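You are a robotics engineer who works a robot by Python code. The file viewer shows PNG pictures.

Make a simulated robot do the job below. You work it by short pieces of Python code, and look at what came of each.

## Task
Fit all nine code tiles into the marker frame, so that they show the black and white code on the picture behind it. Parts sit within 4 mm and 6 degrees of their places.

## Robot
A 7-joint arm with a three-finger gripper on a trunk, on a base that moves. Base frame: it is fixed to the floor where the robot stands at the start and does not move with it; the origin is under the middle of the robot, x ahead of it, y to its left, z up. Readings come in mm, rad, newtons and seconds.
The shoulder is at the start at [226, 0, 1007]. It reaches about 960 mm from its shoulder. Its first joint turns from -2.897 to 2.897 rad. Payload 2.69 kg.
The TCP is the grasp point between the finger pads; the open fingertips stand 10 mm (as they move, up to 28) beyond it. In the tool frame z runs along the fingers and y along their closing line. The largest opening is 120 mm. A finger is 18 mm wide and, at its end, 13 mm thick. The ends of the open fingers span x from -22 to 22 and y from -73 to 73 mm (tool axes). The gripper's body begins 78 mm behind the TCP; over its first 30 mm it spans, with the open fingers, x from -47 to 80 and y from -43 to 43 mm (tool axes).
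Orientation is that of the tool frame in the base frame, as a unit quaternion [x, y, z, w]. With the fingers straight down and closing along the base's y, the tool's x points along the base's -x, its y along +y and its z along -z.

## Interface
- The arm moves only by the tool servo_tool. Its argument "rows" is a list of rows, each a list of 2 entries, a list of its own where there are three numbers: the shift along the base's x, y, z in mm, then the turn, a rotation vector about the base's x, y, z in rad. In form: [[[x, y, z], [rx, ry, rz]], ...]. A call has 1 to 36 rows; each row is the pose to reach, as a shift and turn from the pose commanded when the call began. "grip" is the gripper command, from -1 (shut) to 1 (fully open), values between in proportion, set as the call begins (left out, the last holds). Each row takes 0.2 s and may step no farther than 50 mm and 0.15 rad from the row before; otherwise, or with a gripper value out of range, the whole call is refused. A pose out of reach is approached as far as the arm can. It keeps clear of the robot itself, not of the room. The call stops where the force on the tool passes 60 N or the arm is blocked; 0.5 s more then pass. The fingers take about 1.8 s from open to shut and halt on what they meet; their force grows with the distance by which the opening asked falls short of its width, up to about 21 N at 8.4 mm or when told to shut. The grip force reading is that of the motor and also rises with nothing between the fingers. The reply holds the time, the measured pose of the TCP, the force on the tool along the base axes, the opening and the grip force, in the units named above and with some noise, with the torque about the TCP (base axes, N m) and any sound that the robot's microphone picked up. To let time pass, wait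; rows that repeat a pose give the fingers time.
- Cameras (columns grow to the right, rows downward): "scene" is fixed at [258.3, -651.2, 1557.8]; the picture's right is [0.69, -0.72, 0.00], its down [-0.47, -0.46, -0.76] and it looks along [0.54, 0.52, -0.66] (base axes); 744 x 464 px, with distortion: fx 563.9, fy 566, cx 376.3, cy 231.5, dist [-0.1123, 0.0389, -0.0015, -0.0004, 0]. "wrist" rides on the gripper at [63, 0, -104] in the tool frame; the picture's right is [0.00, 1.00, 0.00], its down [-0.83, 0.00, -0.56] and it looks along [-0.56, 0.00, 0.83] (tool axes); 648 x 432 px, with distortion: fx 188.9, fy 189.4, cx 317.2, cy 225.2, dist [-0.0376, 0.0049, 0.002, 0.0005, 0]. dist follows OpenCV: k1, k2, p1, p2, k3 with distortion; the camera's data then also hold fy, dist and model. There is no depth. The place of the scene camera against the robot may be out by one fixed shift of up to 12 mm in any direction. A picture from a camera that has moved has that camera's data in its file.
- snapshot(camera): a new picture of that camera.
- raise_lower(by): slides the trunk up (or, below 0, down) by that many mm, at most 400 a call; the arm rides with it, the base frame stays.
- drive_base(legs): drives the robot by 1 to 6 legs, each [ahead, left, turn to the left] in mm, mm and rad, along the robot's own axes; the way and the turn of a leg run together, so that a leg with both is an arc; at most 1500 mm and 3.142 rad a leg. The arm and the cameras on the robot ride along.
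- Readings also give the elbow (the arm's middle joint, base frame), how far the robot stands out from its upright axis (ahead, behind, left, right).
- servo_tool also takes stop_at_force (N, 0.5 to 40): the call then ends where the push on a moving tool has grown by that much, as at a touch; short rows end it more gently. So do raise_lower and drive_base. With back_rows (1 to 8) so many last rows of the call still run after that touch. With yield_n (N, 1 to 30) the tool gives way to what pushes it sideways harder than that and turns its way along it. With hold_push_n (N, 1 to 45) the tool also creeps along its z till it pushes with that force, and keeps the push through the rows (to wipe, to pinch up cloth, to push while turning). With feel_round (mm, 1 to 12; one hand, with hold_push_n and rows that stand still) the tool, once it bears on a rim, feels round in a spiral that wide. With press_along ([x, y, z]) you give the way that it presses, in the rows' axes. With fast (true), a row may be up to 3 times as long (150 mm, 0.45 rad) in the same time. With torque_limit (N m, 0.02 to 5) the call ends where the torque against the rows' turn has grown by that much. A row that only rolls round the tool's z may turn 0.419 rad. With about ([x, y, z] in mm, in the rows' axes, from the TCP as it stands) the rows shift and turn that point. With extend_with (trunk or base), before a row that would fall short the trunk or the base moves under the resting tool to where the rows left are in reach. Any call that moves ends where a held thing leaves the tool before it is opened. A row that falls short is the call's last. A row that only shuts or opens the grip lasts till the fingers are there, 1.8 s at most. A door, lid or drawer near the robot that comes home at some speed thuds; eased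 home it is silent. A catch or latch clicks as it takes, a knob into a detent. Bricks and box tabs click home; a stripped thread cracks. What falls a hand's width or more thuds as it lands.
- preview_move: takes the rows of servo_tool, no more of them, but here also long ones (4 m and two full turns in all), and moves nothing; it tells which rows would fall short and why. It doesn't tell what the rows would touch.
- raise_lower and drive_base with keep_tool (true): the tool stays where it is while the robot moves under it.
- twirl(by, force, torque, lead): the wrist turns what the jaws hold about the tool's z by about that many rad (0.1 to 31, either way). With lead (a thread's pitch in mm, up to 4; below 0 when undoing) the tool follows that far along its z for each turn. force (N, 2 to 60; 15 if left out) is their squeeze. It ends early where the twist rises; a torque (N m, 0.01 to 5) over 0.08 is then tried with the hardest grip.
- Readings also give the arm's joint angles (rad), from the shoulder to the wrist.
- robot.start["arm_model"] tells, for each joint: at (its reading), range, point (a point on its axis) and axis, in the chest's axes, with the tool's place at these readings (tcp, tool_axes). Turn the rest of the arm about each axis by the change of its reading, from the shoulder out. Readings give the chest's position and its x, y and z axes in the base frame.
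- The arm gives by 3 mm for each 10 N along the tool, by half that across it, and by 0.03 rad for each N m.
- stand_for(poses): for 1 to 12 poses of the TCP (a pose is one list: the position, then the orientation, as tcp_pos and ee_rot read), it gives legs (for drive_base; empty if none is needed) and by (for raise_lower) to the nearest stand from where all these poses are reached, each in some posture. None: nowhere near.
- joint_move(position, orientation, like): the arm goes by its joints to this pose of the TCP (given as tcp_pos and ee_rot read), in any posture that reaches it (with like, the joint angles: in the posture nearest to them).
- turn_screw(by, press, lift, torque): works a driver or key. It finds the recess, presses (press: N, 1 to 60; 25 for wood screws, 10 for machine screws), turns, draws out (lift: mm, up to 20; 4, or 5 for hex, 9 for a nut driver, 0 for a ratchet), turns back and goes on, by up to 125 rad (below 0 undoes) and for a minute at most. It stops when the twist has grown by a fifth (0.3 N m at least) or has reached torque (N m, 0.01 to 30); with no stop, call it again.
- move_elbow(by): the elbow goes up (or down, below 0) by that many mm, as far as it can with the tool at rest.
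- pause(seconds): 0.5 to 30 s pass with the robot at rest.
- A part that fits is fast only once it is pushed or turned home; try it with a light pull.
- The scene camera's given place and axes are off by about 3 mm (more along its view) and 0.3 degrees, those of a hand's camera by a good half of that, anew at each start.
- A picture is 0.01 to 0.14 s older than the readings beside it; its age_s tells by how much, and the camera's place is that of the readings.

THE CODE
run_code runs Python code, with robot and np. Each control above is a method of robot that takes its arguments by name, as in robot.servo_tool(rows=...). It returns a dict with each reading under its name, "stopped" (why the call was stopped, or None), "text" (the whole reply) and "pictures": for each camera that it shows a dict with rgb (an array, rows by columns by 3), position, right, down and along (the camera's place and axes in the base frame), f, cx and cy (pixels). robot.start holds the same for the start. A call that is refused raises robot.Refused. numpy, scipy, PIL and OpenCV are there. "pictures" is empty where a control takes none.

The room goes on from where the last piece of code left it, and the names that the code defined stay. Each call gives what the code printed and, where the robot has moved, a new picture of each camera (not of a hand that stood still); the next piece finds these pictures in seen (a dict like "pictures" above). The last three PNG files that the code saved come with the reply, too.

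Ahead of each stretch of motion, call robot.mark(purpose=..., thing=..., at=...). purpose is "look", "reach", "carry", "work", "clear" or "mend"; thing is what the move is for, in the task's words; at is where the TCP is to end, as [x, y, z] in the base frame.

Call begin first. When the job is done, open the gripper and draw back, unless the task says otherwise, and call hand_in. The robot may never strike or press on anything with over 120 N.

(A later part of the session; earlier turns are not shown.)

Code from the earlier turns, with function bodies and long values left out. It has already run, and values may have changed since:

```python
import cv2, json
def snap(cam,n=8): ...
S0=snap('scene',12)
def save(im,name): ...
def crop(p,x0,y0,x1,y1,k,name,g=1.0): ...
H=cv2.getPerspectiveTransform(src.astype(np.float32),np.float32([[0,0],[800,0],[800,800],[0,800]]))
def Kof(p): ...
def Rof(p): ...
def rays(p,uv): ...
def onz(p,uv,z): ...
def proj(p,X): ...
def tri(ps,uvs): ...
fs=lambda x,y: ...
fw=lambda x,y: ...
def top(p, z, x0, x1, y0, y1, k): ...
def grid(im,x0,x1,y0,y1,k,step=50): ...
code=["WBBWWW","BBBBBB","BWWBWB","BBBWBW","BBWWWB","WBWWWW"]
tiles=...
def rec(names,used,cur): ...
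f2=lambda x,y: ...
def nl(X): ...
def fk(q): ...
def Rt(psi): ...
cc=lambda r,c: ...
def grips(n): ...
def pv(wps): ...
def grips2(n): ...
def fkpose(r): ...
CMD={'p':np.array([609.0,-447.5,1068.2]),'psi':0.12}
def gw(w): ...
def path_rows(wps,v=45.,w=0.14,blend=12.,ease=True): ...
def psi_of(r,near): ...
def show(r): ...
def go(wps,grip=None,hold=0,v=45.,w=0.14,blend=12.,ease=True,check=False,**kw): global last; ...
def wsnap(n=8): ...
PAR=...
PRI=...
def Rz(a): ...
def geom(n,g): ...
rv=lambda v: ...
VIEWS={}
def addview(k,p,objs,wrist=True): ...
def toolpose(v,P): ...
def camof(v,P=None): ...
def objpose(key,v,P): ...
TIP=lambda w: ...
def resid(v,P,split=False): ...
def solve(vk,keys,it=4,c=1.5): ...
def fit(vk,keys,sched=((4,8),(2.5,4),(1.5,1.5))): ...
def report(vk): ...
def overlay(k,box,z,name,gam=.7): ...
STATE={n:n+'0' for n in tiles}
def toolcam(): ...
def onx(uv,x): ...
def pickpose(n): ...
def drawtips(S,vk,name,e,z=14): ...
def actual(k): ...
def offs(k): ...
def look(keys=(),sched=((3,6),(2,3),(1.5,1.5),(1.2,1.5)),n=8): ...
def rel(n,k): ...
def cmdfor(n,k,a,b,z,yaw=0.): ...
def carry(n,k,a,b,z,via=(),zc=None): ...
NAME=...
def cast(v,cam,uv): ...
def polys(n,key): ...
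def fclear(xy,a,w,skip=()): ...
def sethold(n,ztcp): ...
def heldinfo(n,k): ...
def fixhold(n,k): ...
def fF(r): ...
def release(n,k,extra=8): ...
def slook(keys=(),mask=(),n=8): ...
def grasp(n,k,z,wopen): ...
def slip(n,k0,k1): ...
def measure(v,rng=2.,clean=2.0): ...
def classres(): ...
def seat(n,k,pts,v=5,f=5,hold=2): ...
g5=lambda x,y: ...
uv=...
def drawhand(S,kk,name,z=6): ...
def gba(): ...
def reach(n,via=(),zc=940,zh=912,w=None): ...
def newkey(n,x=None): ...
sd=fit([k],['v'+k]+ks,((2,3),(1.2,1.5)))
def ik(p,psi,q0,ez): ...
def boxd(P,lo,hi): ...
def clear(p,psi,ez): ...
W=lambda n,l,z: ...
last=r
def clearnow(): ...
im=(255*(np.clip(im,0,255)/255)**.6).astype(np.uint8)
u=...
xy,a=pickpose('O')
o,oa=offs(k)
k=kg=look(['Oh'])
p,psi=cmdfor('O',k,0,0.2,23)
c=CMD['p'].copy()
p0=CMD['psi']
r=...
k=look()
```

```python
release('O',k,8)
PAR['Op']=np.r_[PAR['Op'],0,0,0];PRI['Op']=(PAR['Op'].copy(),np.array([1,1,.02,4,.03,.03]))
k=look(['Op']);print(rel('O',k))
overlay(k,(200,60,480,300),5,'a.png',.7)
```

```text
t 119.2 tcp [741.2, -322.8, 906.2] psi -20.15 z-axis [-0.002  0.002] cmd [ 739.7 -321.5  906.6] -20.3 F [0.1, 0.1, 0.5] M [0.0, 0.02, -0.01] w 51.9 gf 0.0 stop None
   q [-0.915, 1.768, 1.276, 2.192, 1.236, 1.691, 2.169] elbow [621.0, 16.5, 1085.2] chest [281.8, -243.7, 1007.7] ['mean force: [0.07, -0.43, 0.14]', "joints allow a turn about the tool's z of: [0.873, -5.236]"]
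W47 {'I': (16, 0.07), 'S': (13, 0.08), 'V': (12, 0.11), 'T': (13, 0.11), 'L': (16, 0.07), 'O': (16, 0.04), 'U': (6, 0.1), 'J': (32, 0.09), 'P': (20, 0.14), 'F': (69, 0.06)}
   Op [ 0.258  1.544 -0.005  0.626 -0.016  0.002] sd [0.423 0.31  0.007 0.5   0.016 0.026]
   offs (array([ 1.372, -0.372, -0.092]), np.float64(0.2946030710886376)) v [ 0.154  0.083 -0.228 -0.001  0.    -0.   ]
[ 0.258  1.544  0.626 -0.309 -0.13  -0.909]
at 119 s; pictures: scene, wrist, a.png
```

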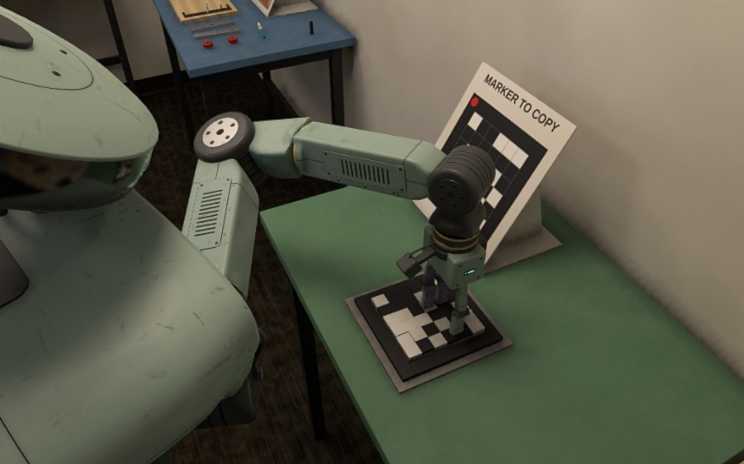

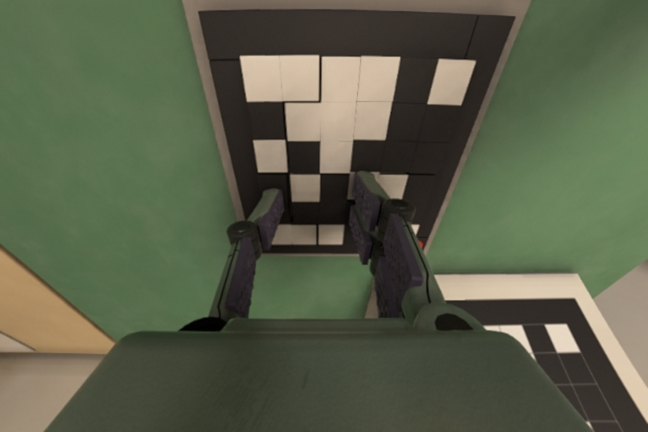

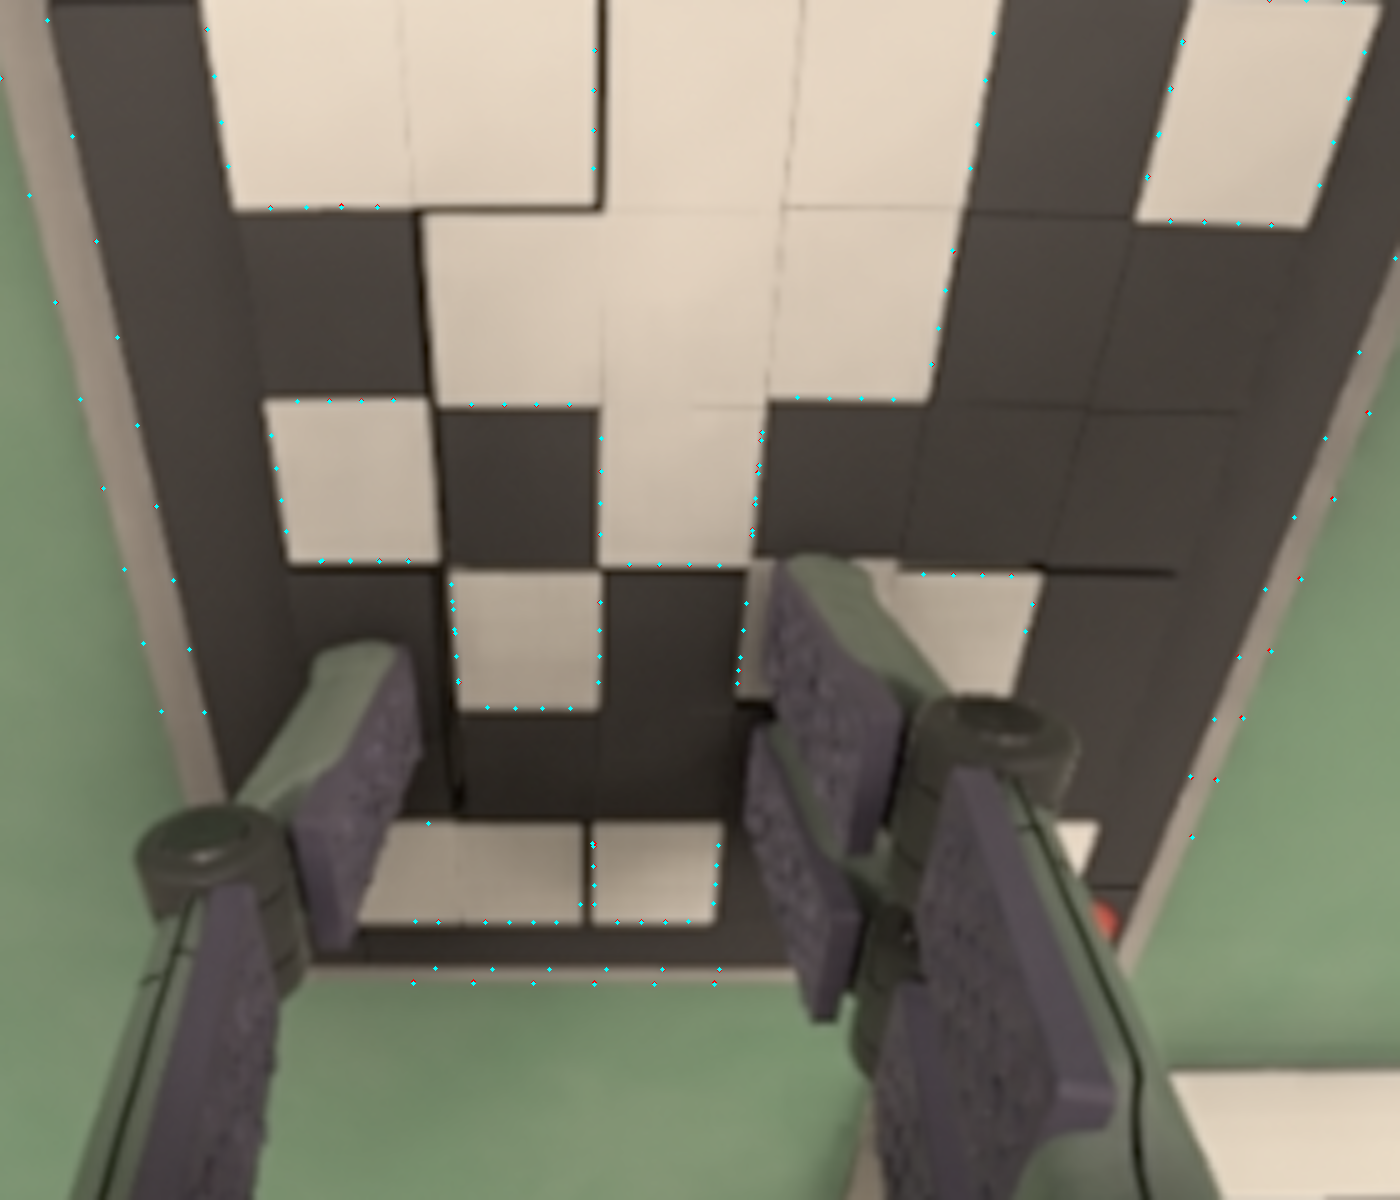

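```python
c=CMD['p'].copy();robot.mark(purpose="clear",thing="marker frame",at=[715,-425,1030])
go([(c+[0,0,55],CMD['psi']),((715,-425,1030),CMD['psi'])],grip=1,blend=18,check=True)
ks=[]
for n in tiles:
    key=n+'f';PAR[key]=np.r_[PAR[STATE[n]][:3],0,0,0];PRI[key]=(PAR[key].copy(),np.array([2,2,.03,4,.03,.03]));STATE[n]=key;ks.append(key)
k=look();q=slook(['F'],mask=[(500,0,744,464),(0,0,744,262)])
VIEWS['W47']['objs']=dict(STATE)
sd=fit([k,q,'W47'],ks+['v'+k,'vW47'],((2,3),(1.2,1.5)))
print('tile: along, across, height mm, yaw, tilts deg')
for n in tiles: print(n,rel(n,q).round(2),'sd z',sd[n+'f'][3].round(2))
cam=camof(VIEWS[q]);RF,tF=objpose('F',None,PAR)
u=(np.arange(800)+.5-400)*.22;A,B=np.meshgrid(-u,-u,indexing='ij')
uv=proj(cam,np.c_[A.ravel(),B.ravel(),np.full(A.size,25.55)]@RF.T+tF).astype(np.float32)
im=cv2.remap(cam['rgb'],uv[:,0].reshape(800,800),uv[:,1].reshape(800,800),cv2.INTER_CUBIC)
got=[''.join('W' if im[130+100*i:170+100*i,130+100*j:170+100*j].mean()>80 else 'B' for j in range(6)) for i in range(6)];print(got,got==code,PAR['F'])
save(np.hstack([cv2.warpPerspective(S0['rgb'],H,(800,800),flags=cv2.INTER_CUBIC),im]),'a.png')
```

```text
t 121.0 tcp [715.1, -425.5, 1028.0] psi -20.04 z-axis [0. 0.] cmd [ 715. -425. 1030.] -20.3 F [0.2, -0.3, 0.5] M [0.0, 0.02, -0.05] w 119.6 gf 0.1 stop None
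   q [-0.634, 2.011, 1.126, 1.963, 0.984, 1.768, 2.004] elbow [655.6, -75.0, 1174.1] chest [281.8, -243.7, 1007.7] ["joints allow a turn about the tool's z of: [1.047, -5.061]"]
W48 {'I': (16, 0.03), 'S': (11, 0.1), 'V': (12, 0.05), 'T': (16, 0.07), 'L': (12, 0.03), 'O': (8, 0.26), 'U': (20, 0.08), 'J': (20, 0.07), 'P': (20, 0.08), 'F': (84, 0.05)}
   offs (array([ 0.966,  0.087, -1.23 ]), np.float64(0.38009749420093186)) v [ 0.414  0.318  0.123  0.002 -0.001 -0.001]
Sc8 {'I': (12, 0.04), 'S': (12, 0.07), 'V': (8, 0.04), 'T': (24, 0.07), 'L': (20, 0.05), 'O': (12, 0.17), 'U': (24, 0.04), 'J': (28, 0.06), 'P': (16, 0.05), 'F': (79, 0.03)}
Traceback (most recent call last):
  File "code61", line 7, in <module>
    k=look();q=slook(['F'],mask=[(500,0,744,464),(0,0,744,262)])
               ~~~~~^^^^^^^^^^^^^^^^^^^^^^^^^^^^^^^^^^^^^^^^^^^^
  File "code28", line 14, in slook
    for a in keys: print('  ',a,rel(a[0],q)[:4],'sd',sd[a])
                                ~~~^^^^^^^^
  File "code18", line 4, in rel
    d=RF.T@(t-tF)-np.r_[TC[n]['m']*g[1],g[6]];Q=RF.T@R
                        ~~^^^
KeyError: 'F'
at 121 s; pictures: scene, wrist
```

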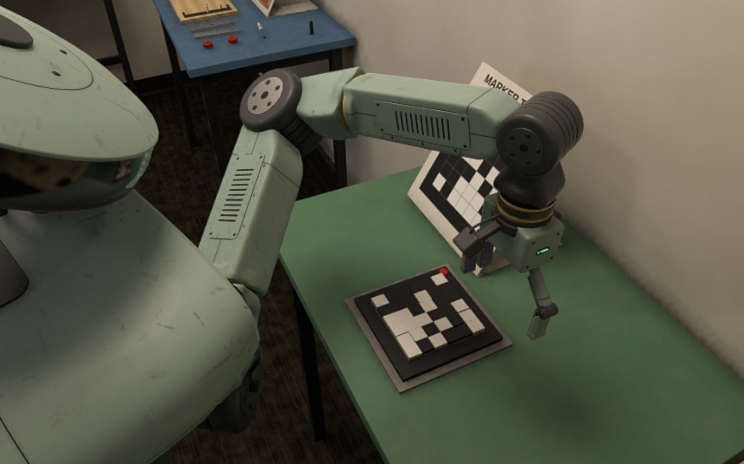

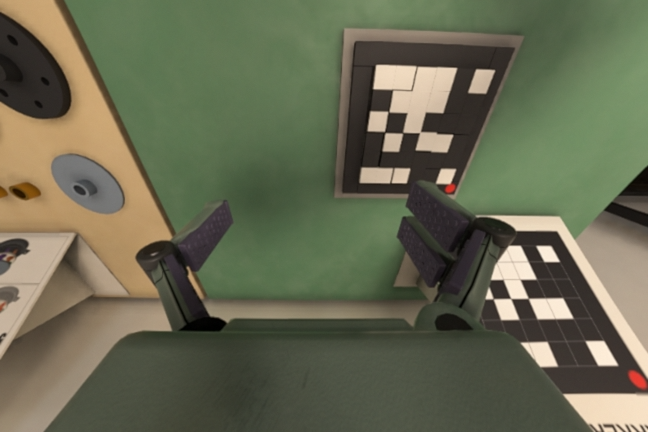

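```python
k='W48';q='Sc8';VIEWS['W47']['objs']=dict(STATE)
sd=fit([k,q,'W47'],ks+['v'+k,'vW47'],((2,3),(1.2,1.5)))
print('tile: along, across, height mm, yaw, tilts deg')
for n in tiles: print(n,rel(n,q).round(2),'sd z',sd[n+'f'][3].round(2))
cam=camof(VIEWS[q]);RF,tF=objpose('F',None,PAR)
u=(np.arange(800)+.5-400)*.22;A,B=np.meshgrid(-u,-u,indexing='ij')
uv=proj(cam,np.c_[A.ravel(),B.ravel(),np.full(A.size,25.55)]@RF.T+tF).astype(np.float32)
im=cv2.remap(cam['rgb'],uv[:,0].reshape(800,800),uv[:,1].reshape(800,800),cv2.INTER_CUBIC)
got=[''.join('W' if im[130+100*i:170+100*i,130+100*j:170+100*j].mean()>80 else 'B' for j in range(6)) for i in range(6)];print(got,got==code,PAR['F'])
save(np.hstack([cv2.warpPerspective(S0['rgb'],H,(800,800),flags=cv2.INTER_CUBIC),im]),'a.png')
print('stand corner now',nl(onz(camof(VIEWS[k]),[(558,216)],853)))
```

```text
tile: along, across, height mm, yaw, tilts deg
I [-0.38  0.75  0.    0.07  0.16  0.08] sd z 0.32
S [-0.25  0.97  0.14  0.91 -0.18  0.01] sd z 0.25
V [-0.64  1.44 -0.12  0.04 -0.23  0.32] sd z 0.3
T [-1.28  1.36  0.13  0.03  0.04  0.47] sd z 0.17
L [ 0.54 -0.68 -0.13 -0.15 -0.05 -0.45] sd z 0.33
O [ 0.92  1.71 -0.09 -0.81  0.46 -0.09] sd z 0.18
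U [ 0.11  0.61  0.09 -0.02 -0.05  0.18] sd z 0.34
J [-0.53  0.64 -0.19  0.11  0.37 -0.37] sd z 0.12
P [-0.08  1.77  0.01  0.14  0.08 -0.04] sd z 0.14
['WBBWWW', 'BBBBBB', 'BWWBWB', 'BBBWBW', 'BBWWWB', 'WBWWWW'] True [ 730.254 -294.331   -0.356]
stand corner now [[918.3 288.6 853. ]]
at 121 s; pictures: a.png
```

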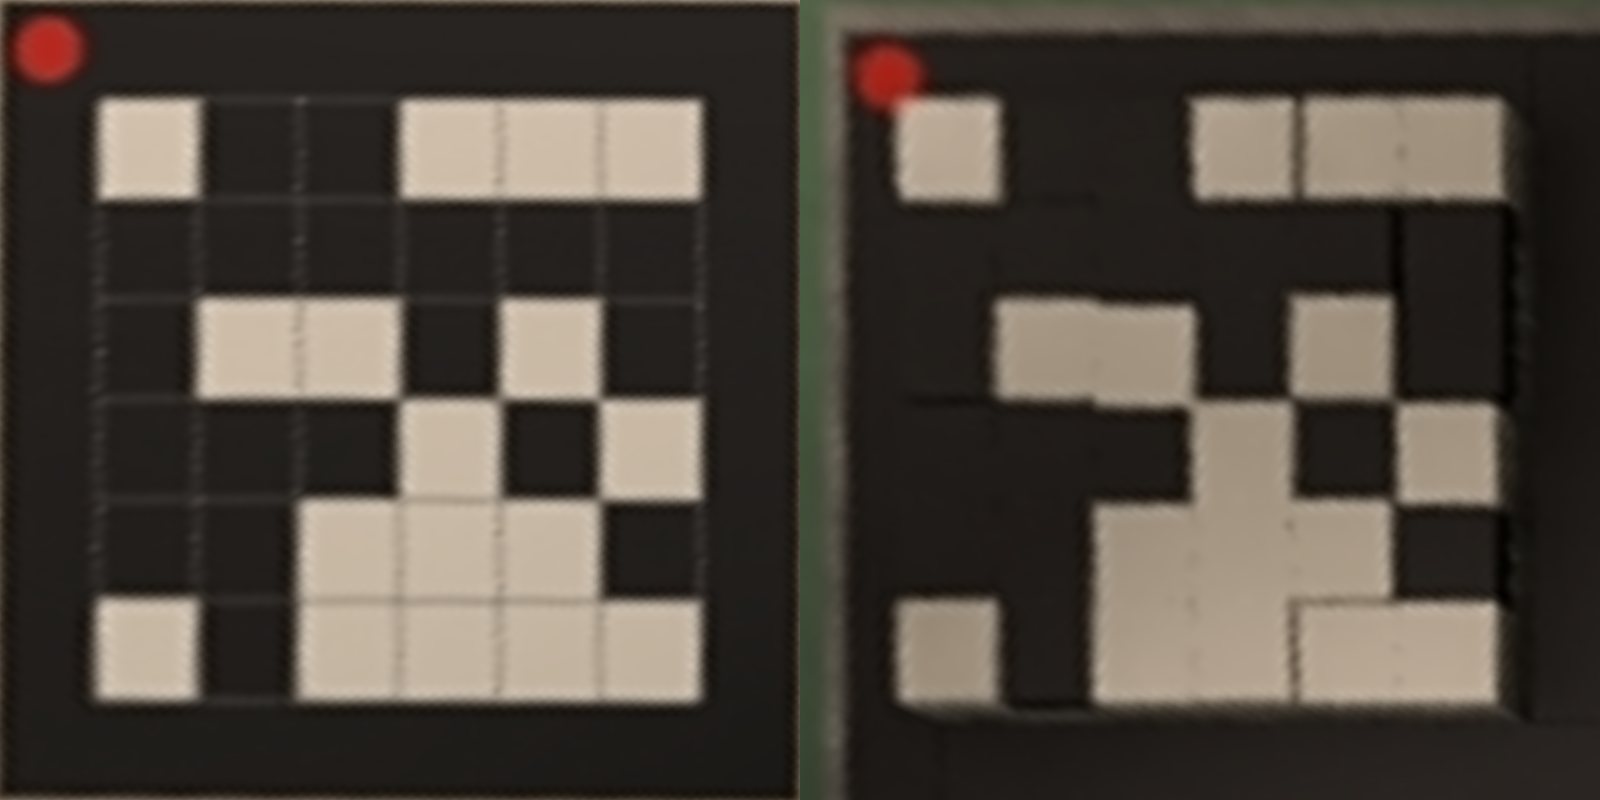

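Request:
hand_in()

```text
Handed in.
```

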